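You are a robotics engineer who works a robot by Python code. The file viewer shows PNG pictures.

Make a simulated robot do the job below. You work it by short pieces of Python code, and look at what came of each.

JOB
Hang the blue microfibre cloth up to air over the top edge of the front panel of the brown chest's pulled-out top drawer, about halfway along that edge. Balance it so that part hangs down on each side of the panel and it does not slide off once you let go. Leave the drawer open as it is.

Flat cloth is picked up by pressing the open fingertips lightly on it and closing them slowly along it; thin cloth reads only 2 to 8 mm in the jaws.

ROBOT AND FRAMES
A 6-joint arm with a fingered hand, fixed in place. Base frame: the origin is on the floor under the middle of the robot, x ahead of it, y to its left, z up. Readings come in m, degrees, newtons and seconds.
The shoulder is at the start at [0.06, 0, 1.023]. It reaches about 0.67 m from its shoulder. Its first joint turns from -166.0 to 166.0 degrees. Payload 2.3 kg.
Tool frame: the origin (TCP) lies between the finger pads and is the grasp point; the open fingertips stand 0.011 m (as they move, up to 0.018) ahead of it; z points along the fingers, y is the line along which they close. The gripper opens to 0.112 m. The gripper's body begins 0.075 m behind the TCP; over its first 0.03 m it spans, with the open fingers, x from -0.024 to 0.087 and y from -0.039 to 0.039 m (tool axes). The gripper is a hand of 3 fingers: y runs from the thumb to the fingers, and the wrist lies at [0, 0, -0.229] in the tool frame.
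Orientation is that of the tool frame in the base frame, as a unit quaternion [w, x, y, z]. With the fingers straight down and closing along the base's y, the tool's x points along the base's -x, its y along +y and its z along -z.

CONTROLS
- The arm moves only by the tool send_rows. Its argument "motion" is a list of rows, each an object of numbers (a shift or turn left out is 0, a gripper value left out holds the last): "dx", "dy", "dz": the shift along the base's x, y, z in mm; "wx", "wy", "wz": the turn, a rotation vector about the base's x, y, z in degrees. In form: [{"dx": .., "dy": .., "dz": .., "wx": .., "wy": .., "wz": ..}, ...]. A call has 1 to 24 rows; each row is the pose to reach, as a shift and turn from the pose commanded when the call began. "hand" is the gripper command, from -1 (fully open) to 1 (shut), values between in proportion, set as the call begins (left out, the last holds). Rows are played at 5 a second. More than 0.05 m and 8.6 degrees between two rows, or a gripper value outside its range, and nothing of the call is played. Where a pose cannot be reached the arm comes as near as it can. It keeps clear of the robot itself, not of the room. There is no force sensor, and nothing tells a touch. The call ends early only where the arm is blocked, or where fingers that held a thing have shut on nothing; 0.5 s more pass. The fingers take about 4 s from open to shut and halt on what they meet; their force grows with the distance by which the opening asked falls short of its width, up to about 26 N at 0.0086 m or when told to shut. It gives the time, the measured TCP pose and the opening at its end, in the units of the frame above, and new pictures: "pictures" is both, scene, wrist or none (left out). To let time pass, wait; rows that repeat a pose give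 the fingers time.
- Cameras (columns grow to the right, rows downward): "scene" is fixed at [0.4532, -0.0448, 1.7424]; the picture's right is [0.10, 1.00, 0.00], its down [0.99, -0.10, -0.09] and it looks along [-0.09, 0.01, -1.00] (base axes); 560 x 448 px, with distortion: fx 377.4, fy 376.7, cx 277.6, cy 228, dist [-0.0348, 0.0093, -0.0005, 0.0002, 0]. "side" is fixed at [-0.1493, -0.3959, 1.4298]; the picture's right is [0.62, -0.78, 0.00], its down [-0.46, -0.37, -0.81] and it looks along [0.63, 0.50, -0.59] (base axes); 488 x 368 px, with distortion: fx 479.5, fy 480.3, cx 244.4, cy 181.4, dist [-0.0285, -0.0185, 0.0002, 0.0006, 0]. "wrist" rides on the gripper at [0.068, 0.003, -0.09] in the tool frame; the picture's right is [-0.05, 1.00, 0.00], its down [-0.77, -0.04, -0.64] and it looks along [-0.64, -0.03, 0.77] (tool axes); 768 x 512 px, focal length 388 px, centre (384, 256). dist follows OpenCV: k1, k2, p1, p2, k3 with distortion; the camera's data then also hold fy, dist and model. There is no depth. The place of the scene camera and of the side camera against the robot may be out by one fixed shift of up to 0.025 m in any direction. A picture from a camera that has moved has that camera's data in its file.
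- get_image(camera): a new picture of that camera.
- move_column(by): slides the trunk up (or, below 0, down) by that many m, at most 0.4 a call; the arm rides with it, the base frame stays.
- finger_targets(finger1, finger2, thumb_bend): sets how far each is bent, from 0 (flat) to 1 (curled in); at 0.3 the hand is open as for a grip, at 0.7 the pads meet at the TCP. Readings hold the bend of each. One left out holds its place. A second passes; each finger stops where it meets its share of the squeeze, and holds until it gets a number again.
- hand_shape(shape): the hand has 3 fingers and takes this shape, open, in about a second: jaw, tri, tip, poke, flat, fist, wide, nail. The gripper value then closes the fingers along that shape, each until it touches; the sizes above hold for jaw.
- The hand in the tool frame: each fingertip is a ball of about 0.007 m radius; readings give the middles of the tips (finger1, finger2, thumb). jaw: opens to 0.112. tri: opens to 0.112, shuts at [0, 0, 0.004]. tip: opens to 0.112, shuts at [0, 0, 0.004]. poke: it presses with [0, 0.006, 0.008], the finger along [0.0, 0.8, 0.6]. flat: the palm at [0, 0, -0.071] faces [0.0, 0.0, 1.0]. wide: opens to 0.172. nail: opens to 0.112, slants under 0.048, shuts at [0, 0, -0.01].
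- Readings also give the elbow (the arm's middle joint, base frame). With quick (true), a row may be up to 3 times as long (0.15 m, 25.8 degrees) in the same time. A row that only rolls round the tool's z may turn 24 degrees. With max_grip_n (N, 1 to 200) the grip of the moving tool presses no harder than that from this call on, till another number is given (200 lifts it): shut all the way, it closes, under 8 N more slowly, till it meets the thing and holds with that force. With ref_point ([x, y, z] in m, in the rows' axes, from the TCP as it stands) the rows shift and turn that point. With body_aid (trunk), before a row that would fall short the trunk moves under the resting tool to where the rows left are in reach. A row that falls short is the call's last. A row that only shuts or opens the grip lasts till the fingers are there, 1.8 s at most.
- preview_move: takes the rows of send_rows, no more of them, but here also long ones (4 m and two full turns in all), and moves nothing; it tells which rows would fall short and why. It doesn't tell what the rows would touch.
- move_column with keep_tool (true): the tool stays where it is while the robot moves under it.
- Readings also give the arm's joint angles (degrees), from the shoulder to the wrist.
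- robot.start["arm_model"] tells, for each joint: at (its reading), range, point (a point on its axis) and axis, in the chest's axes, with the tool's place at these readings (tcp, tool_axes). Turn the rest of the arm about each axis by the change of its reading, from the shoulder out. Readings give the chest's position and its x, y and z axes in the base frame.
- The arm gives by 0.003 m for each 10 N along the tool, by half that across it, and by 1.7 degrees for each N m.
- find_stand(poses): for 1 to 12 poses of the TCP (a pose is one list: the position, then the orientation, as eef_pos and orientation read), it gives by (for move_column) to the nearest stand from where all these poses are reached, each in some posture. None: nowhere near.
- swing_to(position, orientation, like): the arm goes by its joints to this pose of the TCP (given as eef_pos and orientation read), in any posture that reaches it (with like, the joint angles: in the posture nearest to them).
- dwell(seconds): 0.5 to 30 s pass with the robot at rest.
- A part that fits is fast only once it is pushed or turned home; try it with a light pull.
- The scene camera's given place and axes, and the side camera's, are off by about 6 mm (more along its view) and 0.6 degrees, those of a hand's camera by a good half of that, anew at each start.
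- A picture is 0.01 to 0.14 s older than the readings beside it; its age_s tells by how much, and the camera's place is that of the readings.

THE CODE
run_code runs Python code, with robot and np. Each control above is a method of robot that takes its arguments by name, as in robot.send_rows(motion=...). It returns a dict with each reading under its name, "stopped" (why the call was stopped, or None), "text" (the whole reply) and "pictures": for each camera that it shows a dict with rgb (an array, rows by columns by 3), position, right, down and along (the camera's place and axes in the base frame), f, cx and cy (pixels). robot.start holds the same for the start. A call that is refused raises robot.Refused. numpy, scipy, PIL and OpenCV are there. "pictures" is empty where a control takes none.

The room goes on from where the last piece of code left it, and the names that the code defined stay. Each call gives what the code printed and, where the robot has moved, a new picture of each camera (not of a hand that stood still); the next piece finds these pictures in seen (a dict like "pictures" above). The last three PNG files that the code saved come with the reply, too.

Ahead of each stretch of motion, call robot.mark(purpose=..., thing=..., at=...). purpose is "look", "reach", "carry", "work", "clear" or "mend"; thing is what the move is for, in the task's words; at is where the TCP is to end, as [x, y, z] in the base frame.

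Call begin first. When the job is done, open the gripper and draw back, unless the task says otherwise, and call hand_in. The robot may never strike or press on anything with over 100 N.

Request:
begin()

```text
The code runs in /workdir/runs/start0.
clock: 0.0
eef_pos: [0.289, 0.136, 1.0201]
orientation: [0.0, 0.0, 1.0, -0.001]
grip_width: 0.1121
shape: jaw
bend: [0.3, 0.3, 0.3]
fingertips: [[0.0105, 0.0628, 0.0055], [-0.0102, 0.0619, 0.0046], [0.0005, -0.0634, 0.0045]]
joint angles: [-30.5, 5.4, 0.0, 92.6, -30.1, 98.4, -89.6]
elbow: [0.1053, 0.0265, 1.2451]
trunk travel left (down, up): [-0.378, 0.212]
chest position: [-0.0009, 0.0018, 1.0235]
chest axes: [[1.0, 0.0, 0.0007], [0.0, 1.0, -0.0015], [-0.0007, 0.0015, 1.0]]
at 0 s; pictures: scene, wrist, side
```

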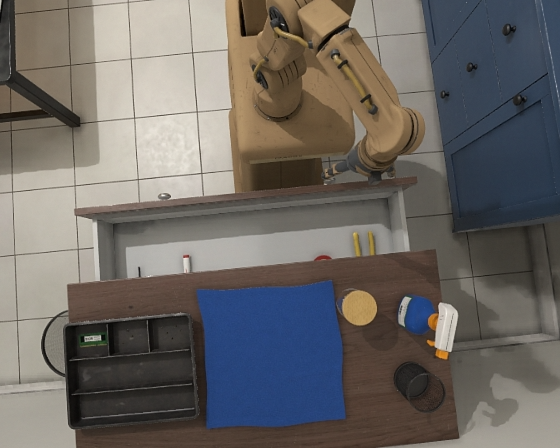

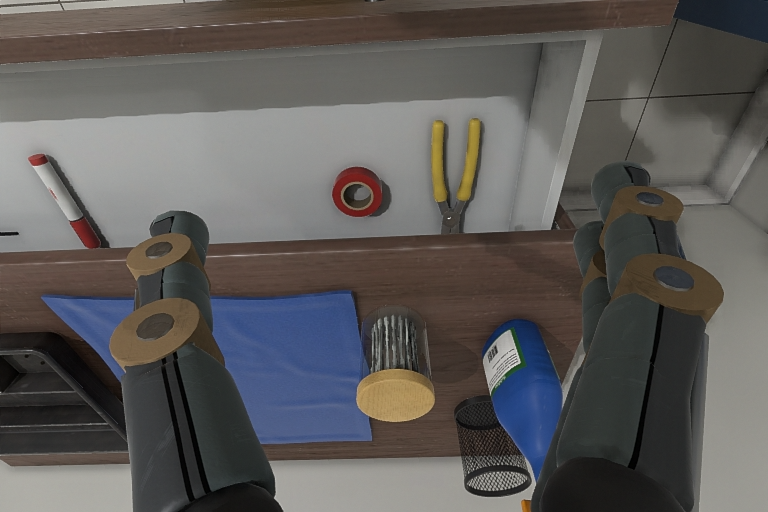

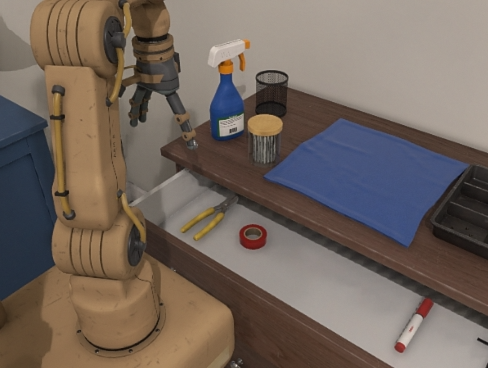

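```python
import cv2, json
from PIL import Image
S=robot.start
print(S.keys())
for k,v in S['pictures'].items():
    print(k,{a:(b if a!='rgb' else b.shape) for a,b in v.items()})
print(S['arm_model'])
P=S['pictures']
Image.fromarray(P['scene']['rgb']).resize((1680,1344),Image.LANCZOS).save('s.png')
Image.fromarray(P['side']['rgb']).resize((1464,1104),Image.LANCZOS).save('d.png')
Image.fromarray(P['wrist']['rgb']).resize((1536,1024),Image.LANCZOS).save('w.png')
```

```text
dict_keys(['stopped', 'text', 'clock', 'eef_pos', 'orientation', 'grip_width', 'shape', 'bend', 'fingertips', 'joint angles', 'elbow', 'trunk travel left (down, up)', 'chest position', 'chest axes', 'pictures', 'arm_model'])
scene {'position': array([ 0.4532, -0.0448,  1.7424]), 'right': array([0.0967, 0.9953, 0.    ]), 'down': array([ 0.9916, -0.0964, -0.0868]), 'along': array([-0.0864,  0.0084, -0.9962]), 'f': 377.4, 'cx': 277.6, 'cy': 228.0, 'fy': 376.7, 'dist': array([-0.0348,  0.0093, -0.0005,  0.0002,  0.    ]), 'model': 'radial', 'age_s': 0.048, 'rgb': (448, 560, 3)}
wrist {'position': array([0.2184, 0.138 , 1.1094]), 'right': array([ 0.0457,  0.9989, -0.0013]), 'down': array([ 0.7701, -0.0344,  0.6371]), 'along': array([ 0.6363, -0.0302, -0.7708]), 'f': 387.9, 'cx': 384.0, 'cy': 256.0, 'age_s': 0.027, 'rgb': (512, 768, 3)}
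side {'position': array([-0.1493, -0.3959,  1.4298]), 'right': array([ 0.6248, -0.7808,  0.    ]), 'down': array([-0.4618, -0.3695, -0.8064]), 'along': array([ 0.6297,  0.5038, -0.5914]), 'f': 479.5, 'cx': 244.4, 'cy': 181.4, 'fy': 480.3, 'dist': array([-0.0285, -0.0185,  0.0002,  0.0006,  0.    ]), 'model': 'radial', 'age_s': 0.039, 'rgb': (368, 488, 3)}
{'at': [-30.46, 5.44, 0.0, 92.65, -30.05, 98.38, -89.62], 'range': [[-164.0, 164.0], [-84.0, 118.0], [0.0, 0.0], [2.0, 147.0], [-164.0, 164.0], [-164.0, 164.0], [-172.0, 172.0]], 'point': [[0.0606, -0.0013, -0.1412], [0.0607, -0.0015, 0.0001], [0.0664, 0.0017, 0.0684], [0.1053, 0.0243, 0.225], [0.1667, 0.0603, 0.2452], [0.2892, 0.1324, 0.225], [0.2892, 0.1325, 0.155]], 'axis': [[-0.0007, 0.0015, -1.0], [-0.5069, 0.862, 0.0016], [0.0, 0.0, 0.0], [-0.5069, 0.862, 0.0016], [0.8533, 0.502, -0.1406], [-0.006, 0.8669, -0.4985], [-0.0008, 0.002, -1.0]], 'slides': [False, False, False, False, False, False, False], 'tcp': [0.289, 0.1329, -0.0037], 'tool_axes': [[-1.0, 0.0001, 0.0008], [0.0001, 1.0, 0.002], [-0.0008, 0.002, -1.0]]}
at 0 s; pictures: s.png, d.png, w.png
```

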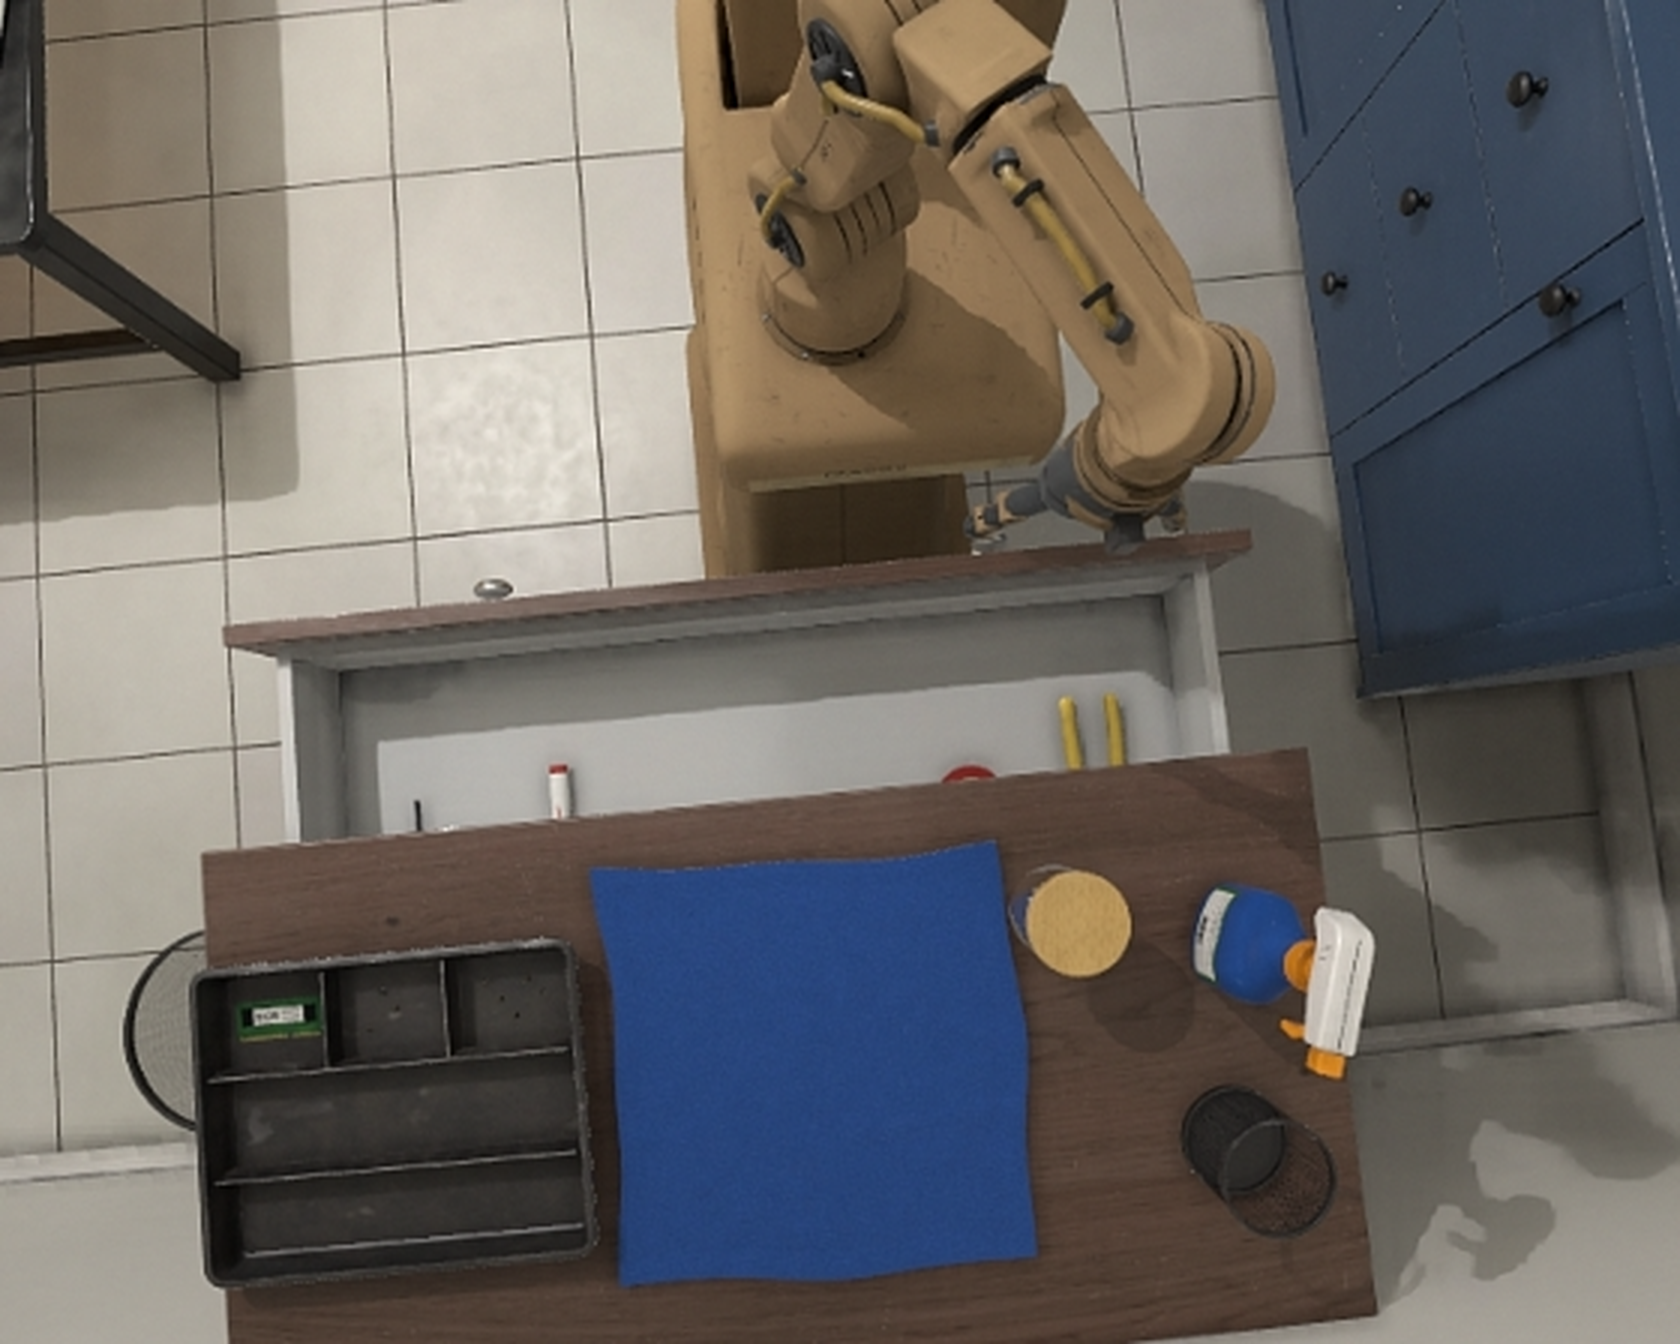

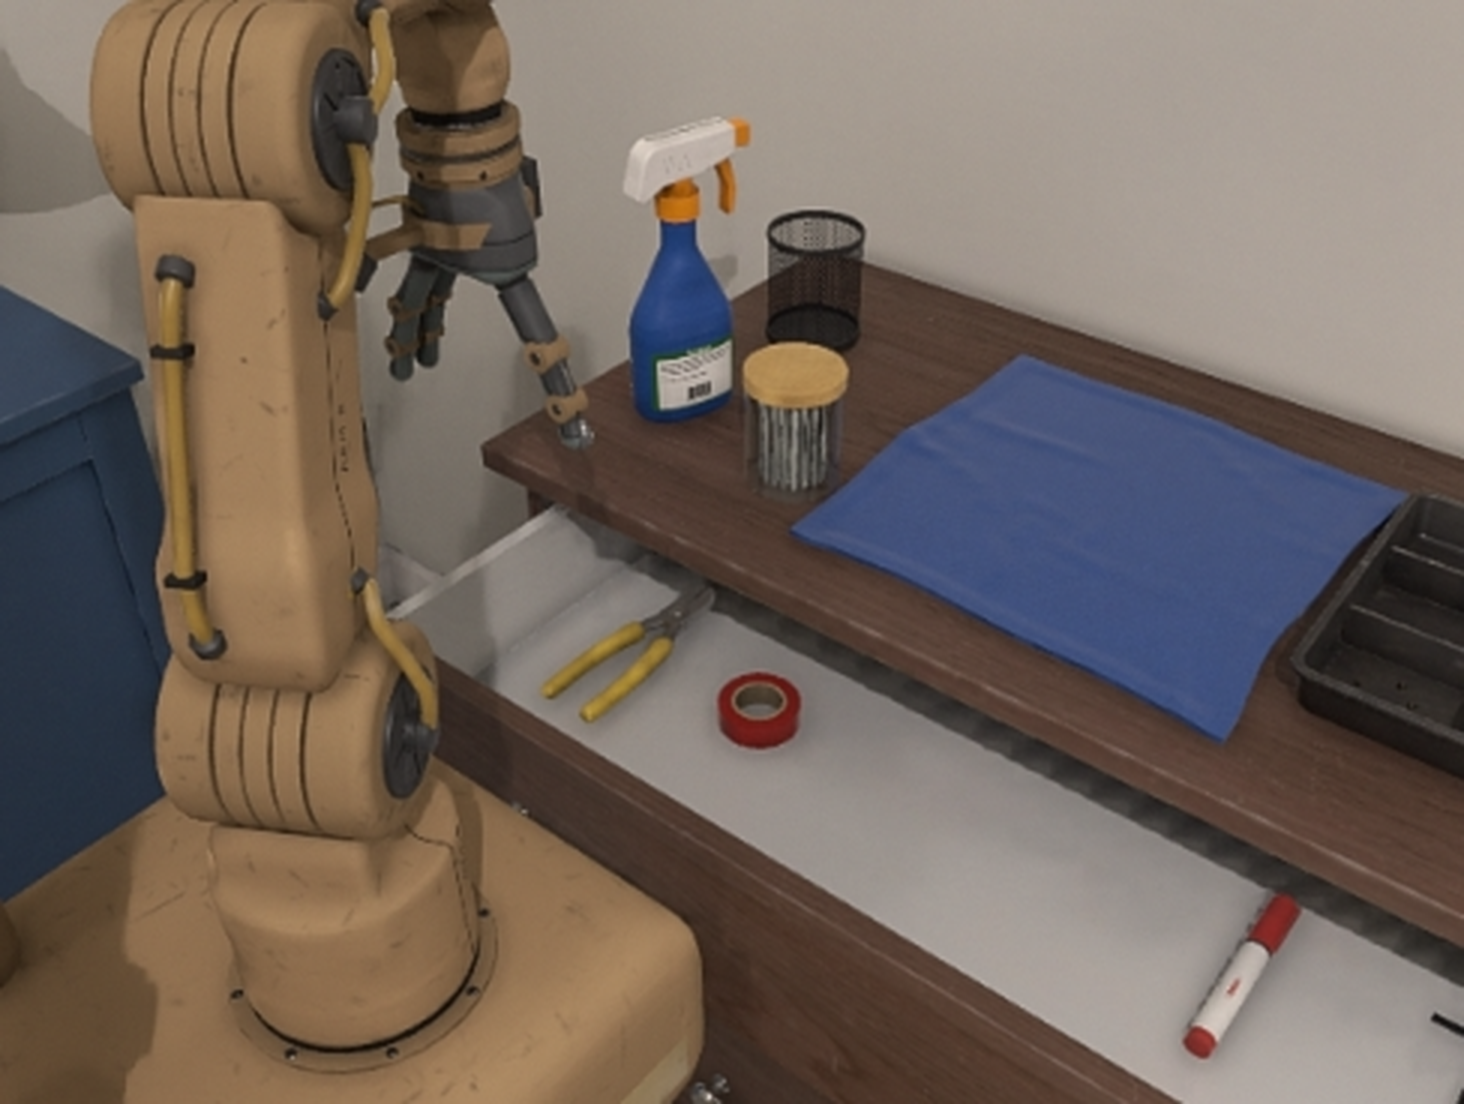

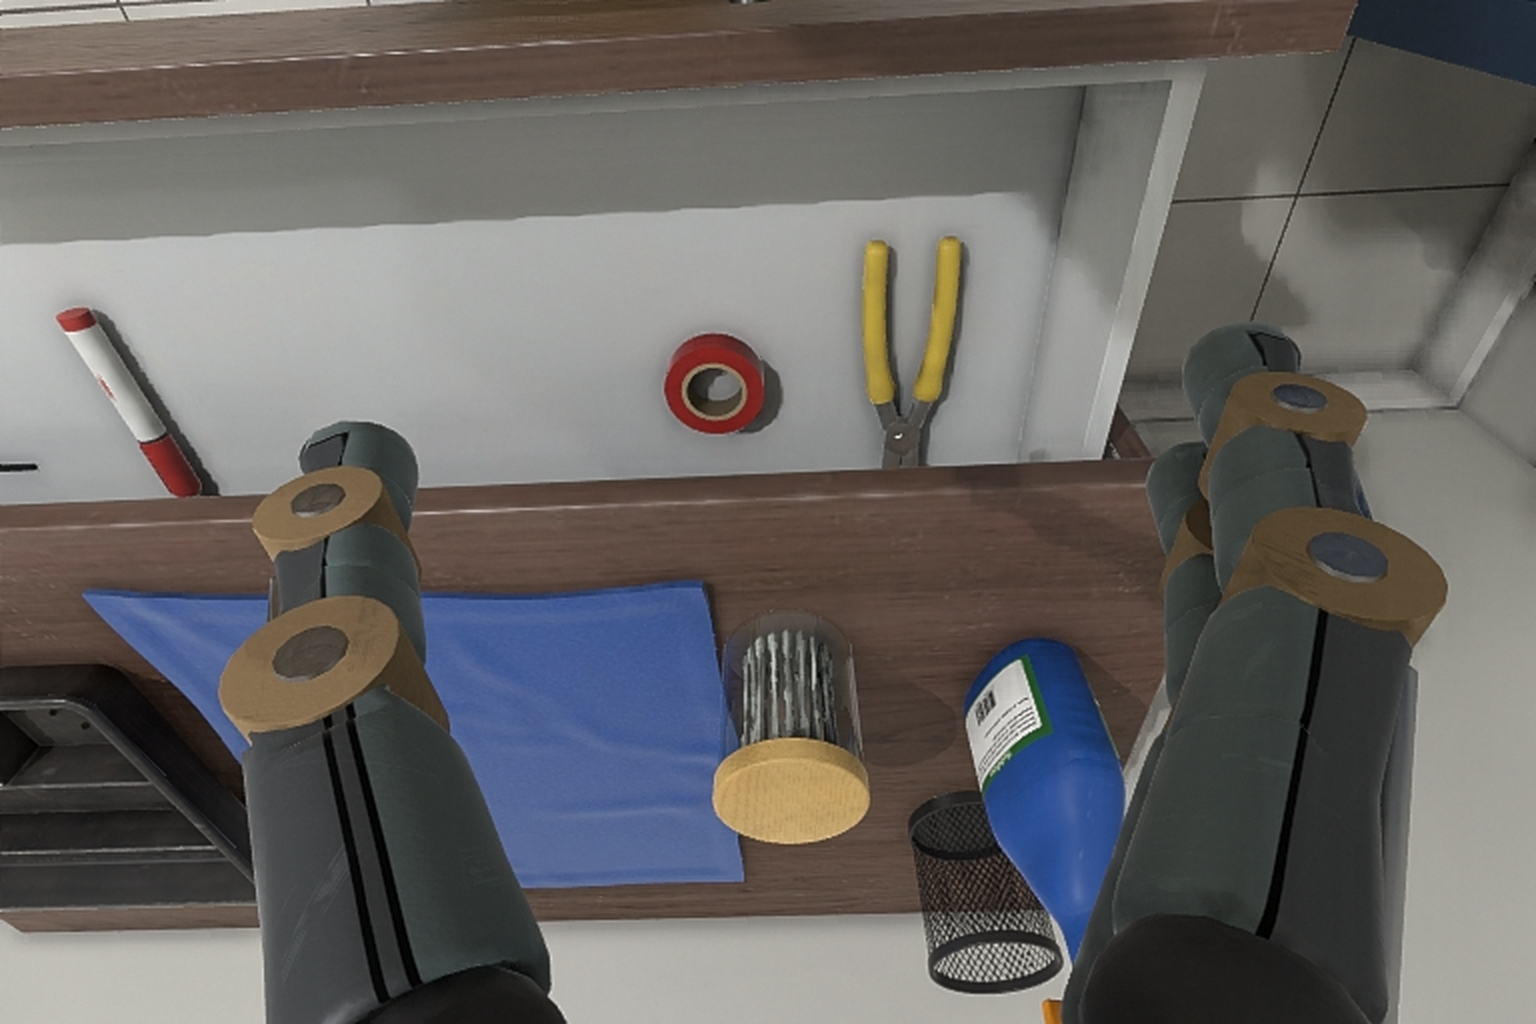

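```python
def ray(c,u,v):
    K=np.array([[c['f'],0,c['cx']],[0,c.get('fy',c['f']),c['cy']],[0,0,1.]])
    d=np.array(c.get('dist',np.zeros(5)),float)
    x,y=cv2.undistortPoints(np.array([[[u,v]]],float),K,d)[0,0]
    r=x*np.array(c['right'])+y*np.array(c['down'])+np.array(c['along'])
    return np.array(c['position']),r/np.linalg.norm(r)
def proj(c,p):
    p=np.atleast_2d(np.array(p,float))-c['position']
    q=np.stack([p@c['right'],p@c['down'],p@c['along']],1)
    K=np.array([[c['f'],0,c['cx']],[0,c.get('fy',c['f']),c['cy']],[0,0,1.]])
    return cv2.projectPoints(q,np.zeros(3),np.zeros(3),K,np.array(c.get('dist',np.zeros(5)),float))[0][:,0]
def tri(rs):
    A=np.zeros((3,3));b=np.zeros(3)
    for o,d in rs:
        M=np.eye(3)-np.outer(d,d);A+=M;b+=M@o
    p=np.linalg.solve(A,b)
    return p,[round(float(np.linalg.norm(np.cross(p-o,d))),4) for o,d in rs]
def atz(c,u,v,z):
    o,d=ray(c,u,v);return o+d*(z-o[2])/d[2]
sc={'scene':3,'side':3,'wrist':2}
def R(n,u,v): return ray(P[n],(u+.5)/sc[n]-.5,(v+.5)/sc[n]-.5)
pts={'A':dict(scene=(997,841),side=(792,530),wrist=(703,581)),
'B':dict(scene=(590,868),side=(1224,741),wrist=(83,593)),
'C':dict(scene=(1037,1255),side=(1023,355),wrist=(744,881)),
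'D':dict(scene=(620,1285),side=(1410,493)),
'topNL':dict(scene=(1307,747),side=(483,446)),
'topFL':dict(scene=(1378,1313),side=(868,262)),
'marker':dict(scene=(558,767),side=(1198,1045),wrist=(75,318)),
'pl1':dict(scene=(1066,699),side=(587,716),wrist=(877,243)),
'pl2':dict(scene=(1111,695),side=(547,692),wrist=(950,240)),
'lid':dict(scene=(1079,923),side=(796,368),wrist=(792,800)),
'tape':dict(side=(759,700),wrist=(714,392)),
}
np.set_printoptions(precision=4,suppress=True)
for k,v in pts.items():
    print(k,*tri([R(n,*uv) for n,uv in v.items()]))
    if len(v)==3:
        for a,b in (('scene','side'),('scene','wrist'),('side','wrist')):
            print('    ',a,b,*tri([R(a,*v[a]),R(b,*v[b])]))
tips=np.array(S['fingertips'])*[-1,1,-1]+S['eef_pos']
for n in P: print(n,(proj(P[n],tips)+.5)*sc[n]-.5)
```

```text
A [0.5112 0.0861 0.829 ] [0.0052, 0.0129, 0.0135]
     scene side [0.5101 0.0791 0.8475] [0.0009, 0.0009]
     scene wrist [0.5139 0.0861 0.8069] [0.0023, 0.0023]
     side wrist [0.5112 0.089  0.8291] [0.0129, 0.0129]
B [ 0.5022 -0.2407  0.8297] [0.0048, 0.0109, 0.0114]
     scene side [ 0.5006 -0.2412  0.846 ] [0.0008, 0.0008]
     scene wrist [ 0.5031 -0.2489  0.8127] [0.0005, 0.0005]
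     side wrist [ 0.5022 -0.2376  0.8296] [0.0109, 0.0109]
C [0.8387 0.0845 0.8295] [0.007, 0.0118, 0.0108]
     scene side [0.8266 0.0759 0.8507] [0.0011, 0.0011]
     scene wrist [0.8431 0.0844 0.8158] [0.0049, 0.0049]
     side wrist [0.8543 0.0907 0.8226] [0.0099, 0.0099]
D [ 0.8179 -0.2439  0.8528] [0.0, 0.0]
topNL [0.4605 0.337  0.8386] [0.0015, 0.0015]
topFL [0.9153 0.3181 0.835 ] [0.0213, 0.0213]
marker [ 0.4136 -0.2942  0.682 ] [0.006, 0.0096, 0.0111]
     scene side [ 0.4133 -0.2953  0.6989] [0.0012, 0.0012]
     scene wrist [ 0.4129 -0.3056  0.6591] [0.0007, 0.0007]
     side wrist [ 0.4136 -0.2904  0.682 ] [0.0098, 0.0098]
pl1 [0.3914 0.1844 0.6872] [0.0067, 0.0092, 0.0138]
     scene side [0.3956 0.178  0.6978] [0.0014, 0.0014]
     scene wrist [0.394  0.1919 0.6425] [0.0033, 0.0033]
     side wrist [0.3852 0.1839 0.6957] [0.011, 0.011]
pl2 [0.3913 0.2255 0.6886] [0.0064, 0.0088, 0.0135]
     scene side [0.396  0.22   0.6976] [0.0013, 0.0013]
     scene wrist [0.3941 0.2357 0.6438] [0.0031, 0.0031]
     side wrist [0.3827 0.2219 0.7008] [0.0104, 0.0104]
lid [0.5716 0.1282 0.9172] [0.0068, 0.0126, 0.0119]
     scene side [0.5667 0.1192 0.9364] [0.002, 0.002]
     scene wrist [0.5733 0.1288 0.9025] [0.0045, 0.0045]
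     side wrist [0.5808 0.1346 0.9124] [0.0113, 0.0113]
tape [0.4732 0.0892 0.6991] [0.0113, 0.0113]
scene [[1176.586   482.378 ]
 [1179.594   512.867 ]
 [ 988.1869  514.6614]]
wrist [[1219.2158  397.6607]
 [1173.3025  514.6613]
 [ 363.8796  489.4884]]
side [[387.0893 399.6585]
 [415.7422 384.4324]
 [558.9265 466.6586]]
at 0 s; pictures: none, as the robot has not moved
```

```python
from PIL import ImageDraw
def crop(c,x0,y0,x1,y1,s,marks=None,grid=10,gamma=1):
    a=c['rgb'][y0:y1,x0:x1]
    a=(255*(a/255.)**gamma).astype(np.uint8)
    im=Image.fromarray(a).resize(((x1-x0)*s,(y1-y0)*s),Image.BICUBIC)
    d=ImageDraw.Draw(im)
    if grid:
        for x in range((x0//grid+1)*grid,x1,grid):
            X=(x-x0+.5)*s; d.line([X,0,X,8],fill='yellow'); d.text((X+2,8),str(x),fill='yellow')
        for y in range((y0//grid+1)*grid,y1,grid):
            Y=(y-y0+.5)*s; d.line([0,Y,8,Y],fill='yellow'); d.text((10,Y-5),str(y),fill='yellow')
    if marks is not None:
        for u,v in marks:
            X=(u-x0+.5)*s;Y=(v-y0+.5)*s
            d.ellipse([X-3,Y-3,X+3,Y+3],outline='red')
    return im
def avg(n,k=6):
    L=[robot.get_image(camera=n)['pictures'][n] for i in range(k)]
    c=dict(L[-1]); c['rgb']=np.mean([l['rgb'] for l in L],0).round().astype(np.uint8); return c
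P0={n:avg(n) for n in ('scene','side','wrist')}
crop(P0['scene'],310,140,450,270,10,proj(P0['scene'],tips),gamma=.7).save('a.png')
crop(P0['side'],110,70,300,230,7,proj(P0['side'],tips),gamma=.7).save('b.png')
crop(P0['scene'],55,180,205,305,9,gamma=.7).save('c.png')
```

```text
at 0 s; pictures: a.png, b.png, c.png
```

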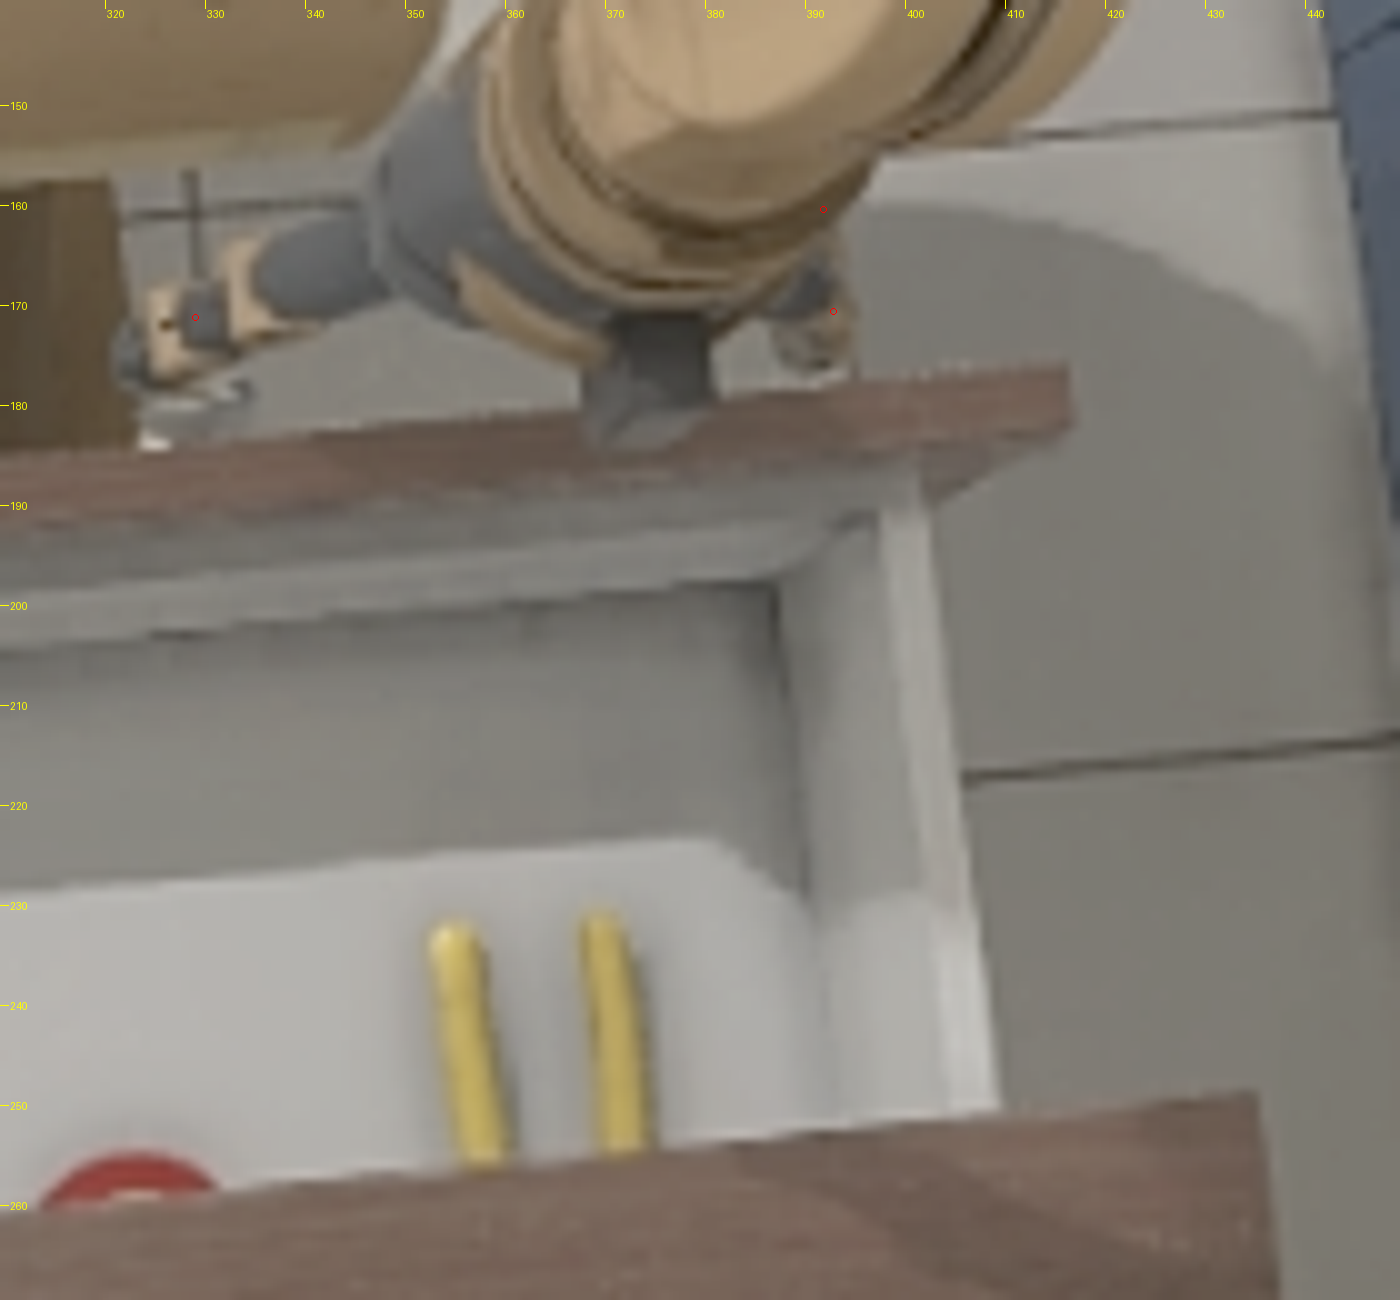

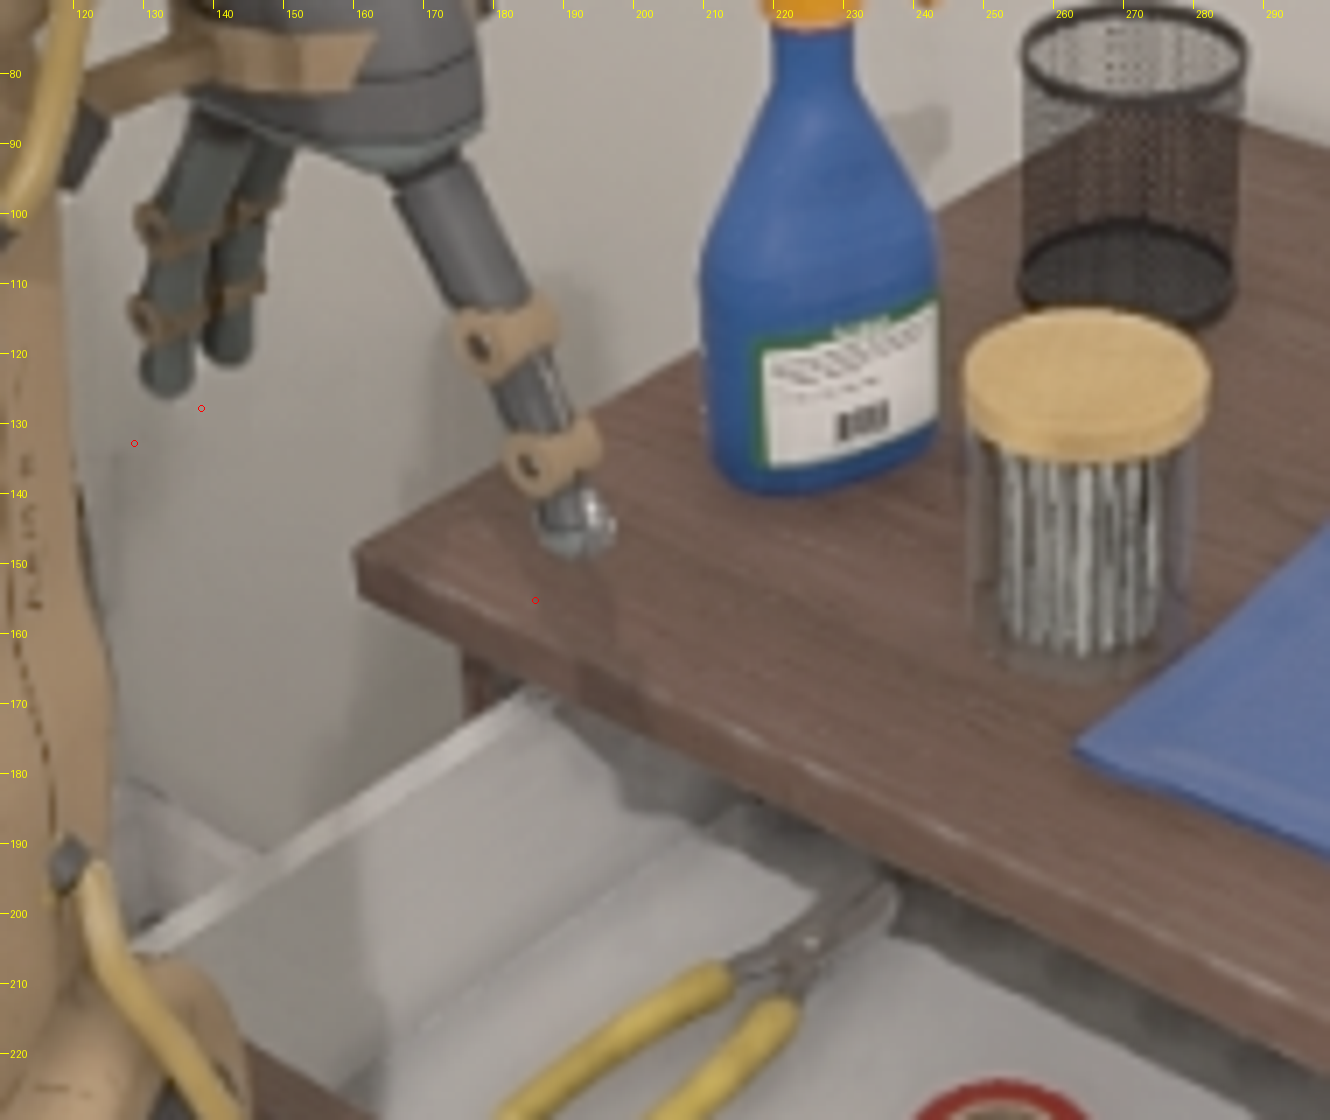

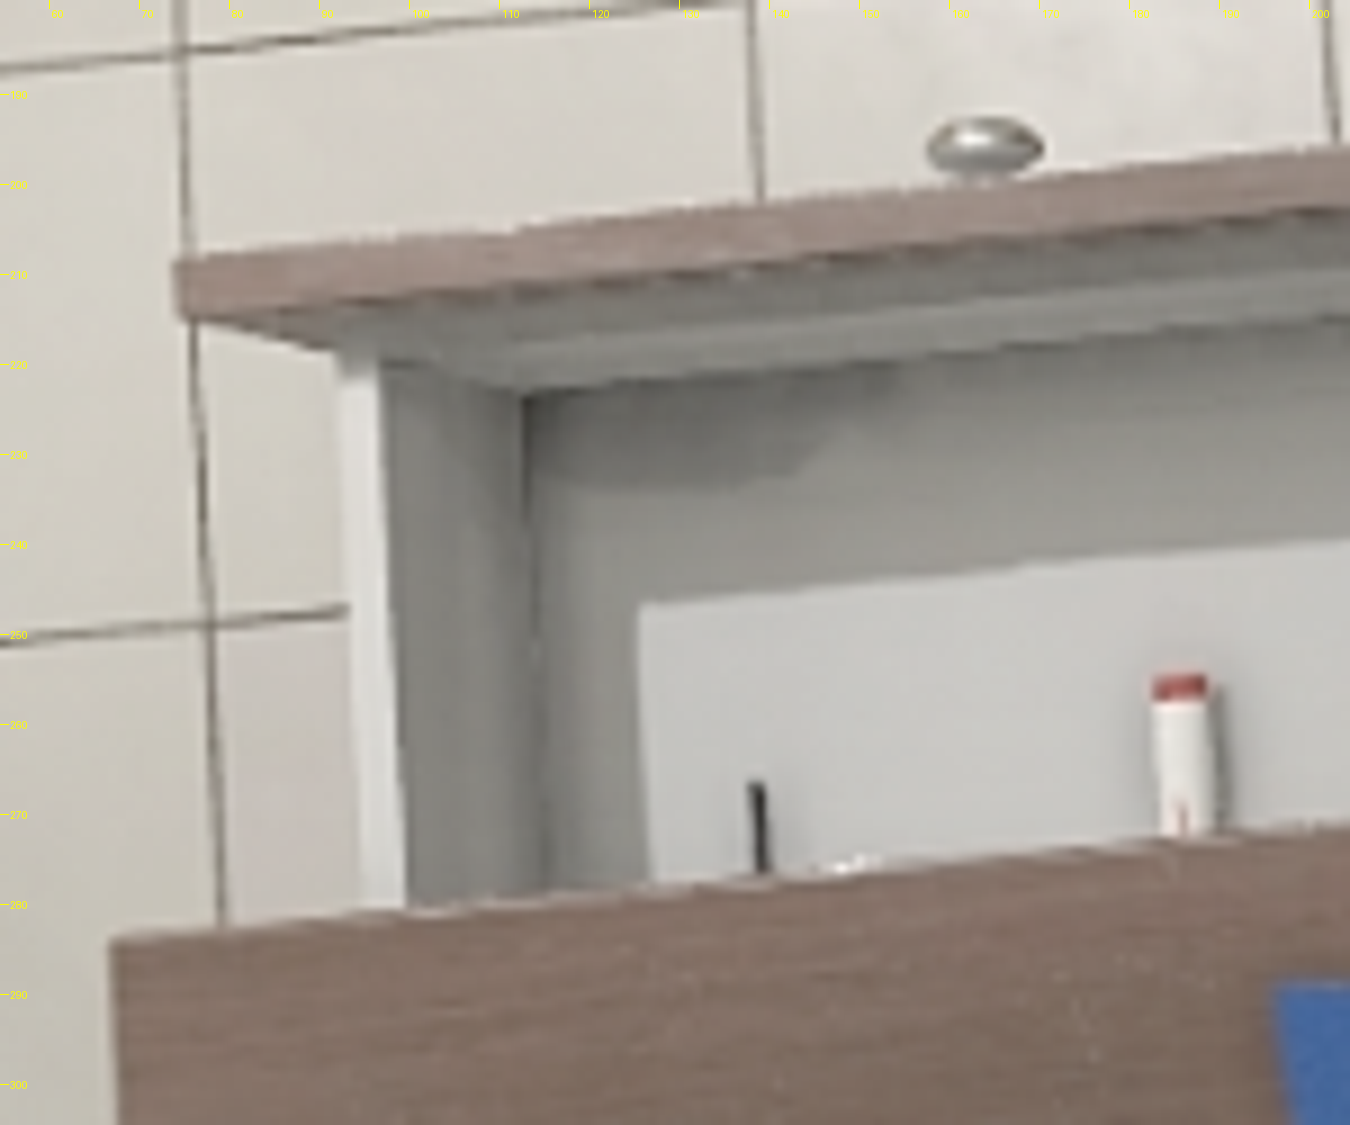

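```python
from scipy.optimize import least_squares
from scipy.spatial.transform import Rotation as Rot
def px(n,u,v): return ((u+.5)/sc[n]-.5,(v+.5)/sc[n]-.5)
def adj(c,d):
    c=dict(c); r=Rot.from_rotvec(d[3:6])
    c['position']=c['position']+d[:3]
    for k in('right','down','along'): c[k]=r.apply(c[k])
    return c
obs={k:{n:px(n,*uv) for n,uv in v.items()} for k,v in pts.items() if k!='topFL'}
obs['topNL']=dict(scene=(435.3,248.6),side=(159.8,148.3))
obs['A']['side']=(262.8,176.7)
obs['panelLi']=dict(scene=(416.8,182.0),wrist=px('wrist',1343,48))
obs['boxL']=dict(scene=(397.3,190.2),wrist=px('wrist',1171,81))
obs['rivet']=dict(side=(225.5,204.2),wrist=px('wrist',899,436))
tips0=np.array([[0.0102,0.0627,0.0045],[-0.0102,0.0627,0.0045],[0,-0.0637,0.004]])*[-1,1,-1]+S['eef_pos']
known=[(tips0[0],'side',(133.3,122.5),.7),(tips0[1],'side',(142.2,118.2),.7),(tips0[2],'side',(191.6,144.3),.7),
(tips0[2],'scene',(324.8,174.8),1),(tips0[1],'scene',(390,173),1.5),
(tips0[0],'wrist',px('wrist',1240,378),4),(tips0[2],'wrist',px('wrist',360,476),4),(tips0[1],'wrist',px('wrist',1195,490),5)]
names=list(obs)
def unpack(x):
    C={'scene':adj(P['scene'],x[0:6]+np.r_[x[18:21],0,0,0]),'side':adj(P['side'],x[6:12]+np.r_[x[18:21],0,0,0]),'wrist':adj(P['wrist'],x[12:18])}
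    return C,dict(zip(names,x[21:].reshape(-1,3)))
def res(x):
    C,X=unpack(x); r=[]
    for k in names:
        for n,uv in obs[k].items(): r+=list((proj(C[n],X[k])[0]-uv)/(0.7 if k in 'ABC' else 1.0))
    for p,n,uv,s in known: r+=list((proj(C[n],p)[0]-uv)/s)
    a=np.radians(.45)
    r+=list(x[0:3]/.005)+list(x[3:6]/a)+list(x[6:9]/.005)+list(x[9:12]/a)+list(x[12:15]/.0025)+list(x[15:18]/(a*.6))+list(x[18:21]/.014)
    r+=[(X[k][2]-X['A'][2])/.001 for k in 'BCD']+[(X['topNL'][2]+.002-X['A'][2])/.002]
    return np.array(r)
x0=np.r_[np.zeros(21),np.concatenate([tri([ray(P[n],*uv) for n,uv in obs[k].items()])[0] for k in names])]
f=least_squares(res,x0,x_scale=.01); C,X=unpack(f.x)
cov=np.linalg.inv(f.jac.T@f.jac); sd=np.sqrt(np.diag(cov))
print(f.cost,f.x[:21].reshape(-1,3)); print(np.round(f.fun,1))
for i,k in enumerate(names): print(k,X[k],sd[21+3*i:24+3*i])
zp=X['panelLi'][2]
for z in (zp,zp+.01,zp-.01):
  print(z)
  for uv in [(73.8,208.3),(74.3,215),(416.3,175.7),(416.8,182)]: print('scene',atz(C['scene'],*uv,z))
  for uv in [(0,127),(700,88),(0,78),(700,35)]: print('wrist',atz(C['wrist'],*px('wrist',*uv),z))
  for uv in [(440,658),(1150,1102)]: print('side',atz(C['side'],*px('side',*uv),z))
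crop(P0['side'],190,230,400,368,7,gamma=.7).save('a.png')
crop(P0['scene'],215,110,365,225,9,gamma=.7).save('b.png')
```

```text
8.213384208289503 [[-0.0008  0.0031  0.0014]
 [ 0.0014  0.0015  0.0025]
 [ 0.0001 -0.0024 -0.0028]
 [ 0.0013  0.008   0.0014]
 [ 0.0041 -0.001   0.    ]
 [ 0.0014  0.0018 -0.0042]
 [-0.0056  0.0053 -0.0106]]
[-0.6 -0.7 -0.1  0.5  0.3  0.7  0.  -0.1 -0.   0.  -0.   0.1 -0.1  0.4
  0.1 -0.6 -0.  -1.   0.1  0.2 -0.1  0.5 -0.3 -0.5  0.1 -0.9  0.3  0.3
  0.4 -0.4 -0.  -0.5  0.1 -0.  -0.5  0.3 -0.1  0.2 -0.4 -0.1 -0.3  0.2
  0.1  0.2  0.3  0.1 -0.3  0.5 -0.1  0.2  0.1 -0.1  0.  -0.   0.4 -0.3
 -0.1  0.  -0.4  0.2  0.1 -0.  -0.3  0.3 -0.1  0.2  0.1  0.1  0.4 -0.4
 -0.   0.2  0.6 -0.1  0.4  0.7 -0.1 -0.2 -0.  -0.1 -0.1  0.4 -0.2  0.6
  0.3  0.2  0.2  0.3  0.  -0.5 -0.6  0.2  1.   0.2  1.6 -0.4  0.   0.3
  0.4 -0.9 -0.4  0.4 -0.8 -0.1  0.5  0.2 -0.6]
A [0.5021 0.0894 0.8236] [0.0028 0.0013 0.003 ]
B [ 0.4941 -0.2349  0.8235] [0.0029 0.0033 0.003 ]
C [0.8269 0.0877 0.8241] [0.006  0.0021 0.0032]
D [ 0.8189 -0.2372  0.8238] [0.0062 0.0042 0.0032]
topNL [0.4514 0.3488 0.8205] [0.0031 0.0034 0.0035]
marker [ 0.4068 -0.289   0.6754] [0.0028 0.004  0.0047]
pl1 [0.387  0.1902 0.6734] [0.0026 0.0019 0.0058]
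pl2 [0.387  0.2314 0.6744] [0.0027 0.0023 0.0061]
lid [0.5621 0.1311 0.912 ] [0.0035 0.0014 0.0025]
tape [0.4704 0.0905 0.6873] [0.0037 0.0017 0.0057]
panelLi [0.2798 0.3362 0.7953] [0.0017 0.005  0.0077]
boxL [0.2928 0.2912 0.768 ] [0.002  0.0042 0.0088]
rivet [0.5139 0.2089 0.6811] [0.0052 0.0026 0.0072]
0.795333687659358
scene [ 0.2657 -0.5359  0.7953]
scene [ 0.2829 -0.5354  0.7953]
scene [0.2642 0.336  0.7953]
scene [0.2805 0.3351 0.7953]
wrist [ 0.2808 -0.1523  0.7953]
wrist [0.2809 0.1093 0.7953]
wrist [ 0.2652 -0.1413  0.7953]
wrist [0.2645 0.111  0.7953]
side [0.2792 0.2081 0.7953]
side [ 0.2713 -0.301   0.7953]
0.805333687659358
scene [ 0.2676 -0.5306  0.8053]
scene [ 0.2847 -0.5301  0.8053]
scene [0.2661 0.332  0.8053]
scene [0.2822 0.3312 0.8053]
wrist [ 0.279  -0.1431  0.8053]
wrist [0.2791 0.1102 0.8053]
wrist [ 0.2638 -0.1324  0.8053]
wrist [0.2632 0.1119 0.8053]
side [0.2722 0.1984 0.8053]
side [ 0.2645 -0.3024  0.8053]
0.785333687659358
scene [ 0.2638 -0.5412  0.7853]
scene [ 0.2812 -0.5407  0.7853]
scene [0.2622 0.3399 0.7853]
scene [0.2787 0.3391 0.7853]
wrist [ 0.2827 -0.1615  0.7853]
wrist [0.2828 0.1084 0.7853]
wrist [ 0.2666 -0.1502  0.7853]
wrist [0.2659 0.1102 0.7853]
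side [0.2861 0.2178 0.7853]
side [ 0.2782 -0.2995  0.7853]
at 0 s; pictures: a.png, b.png
```

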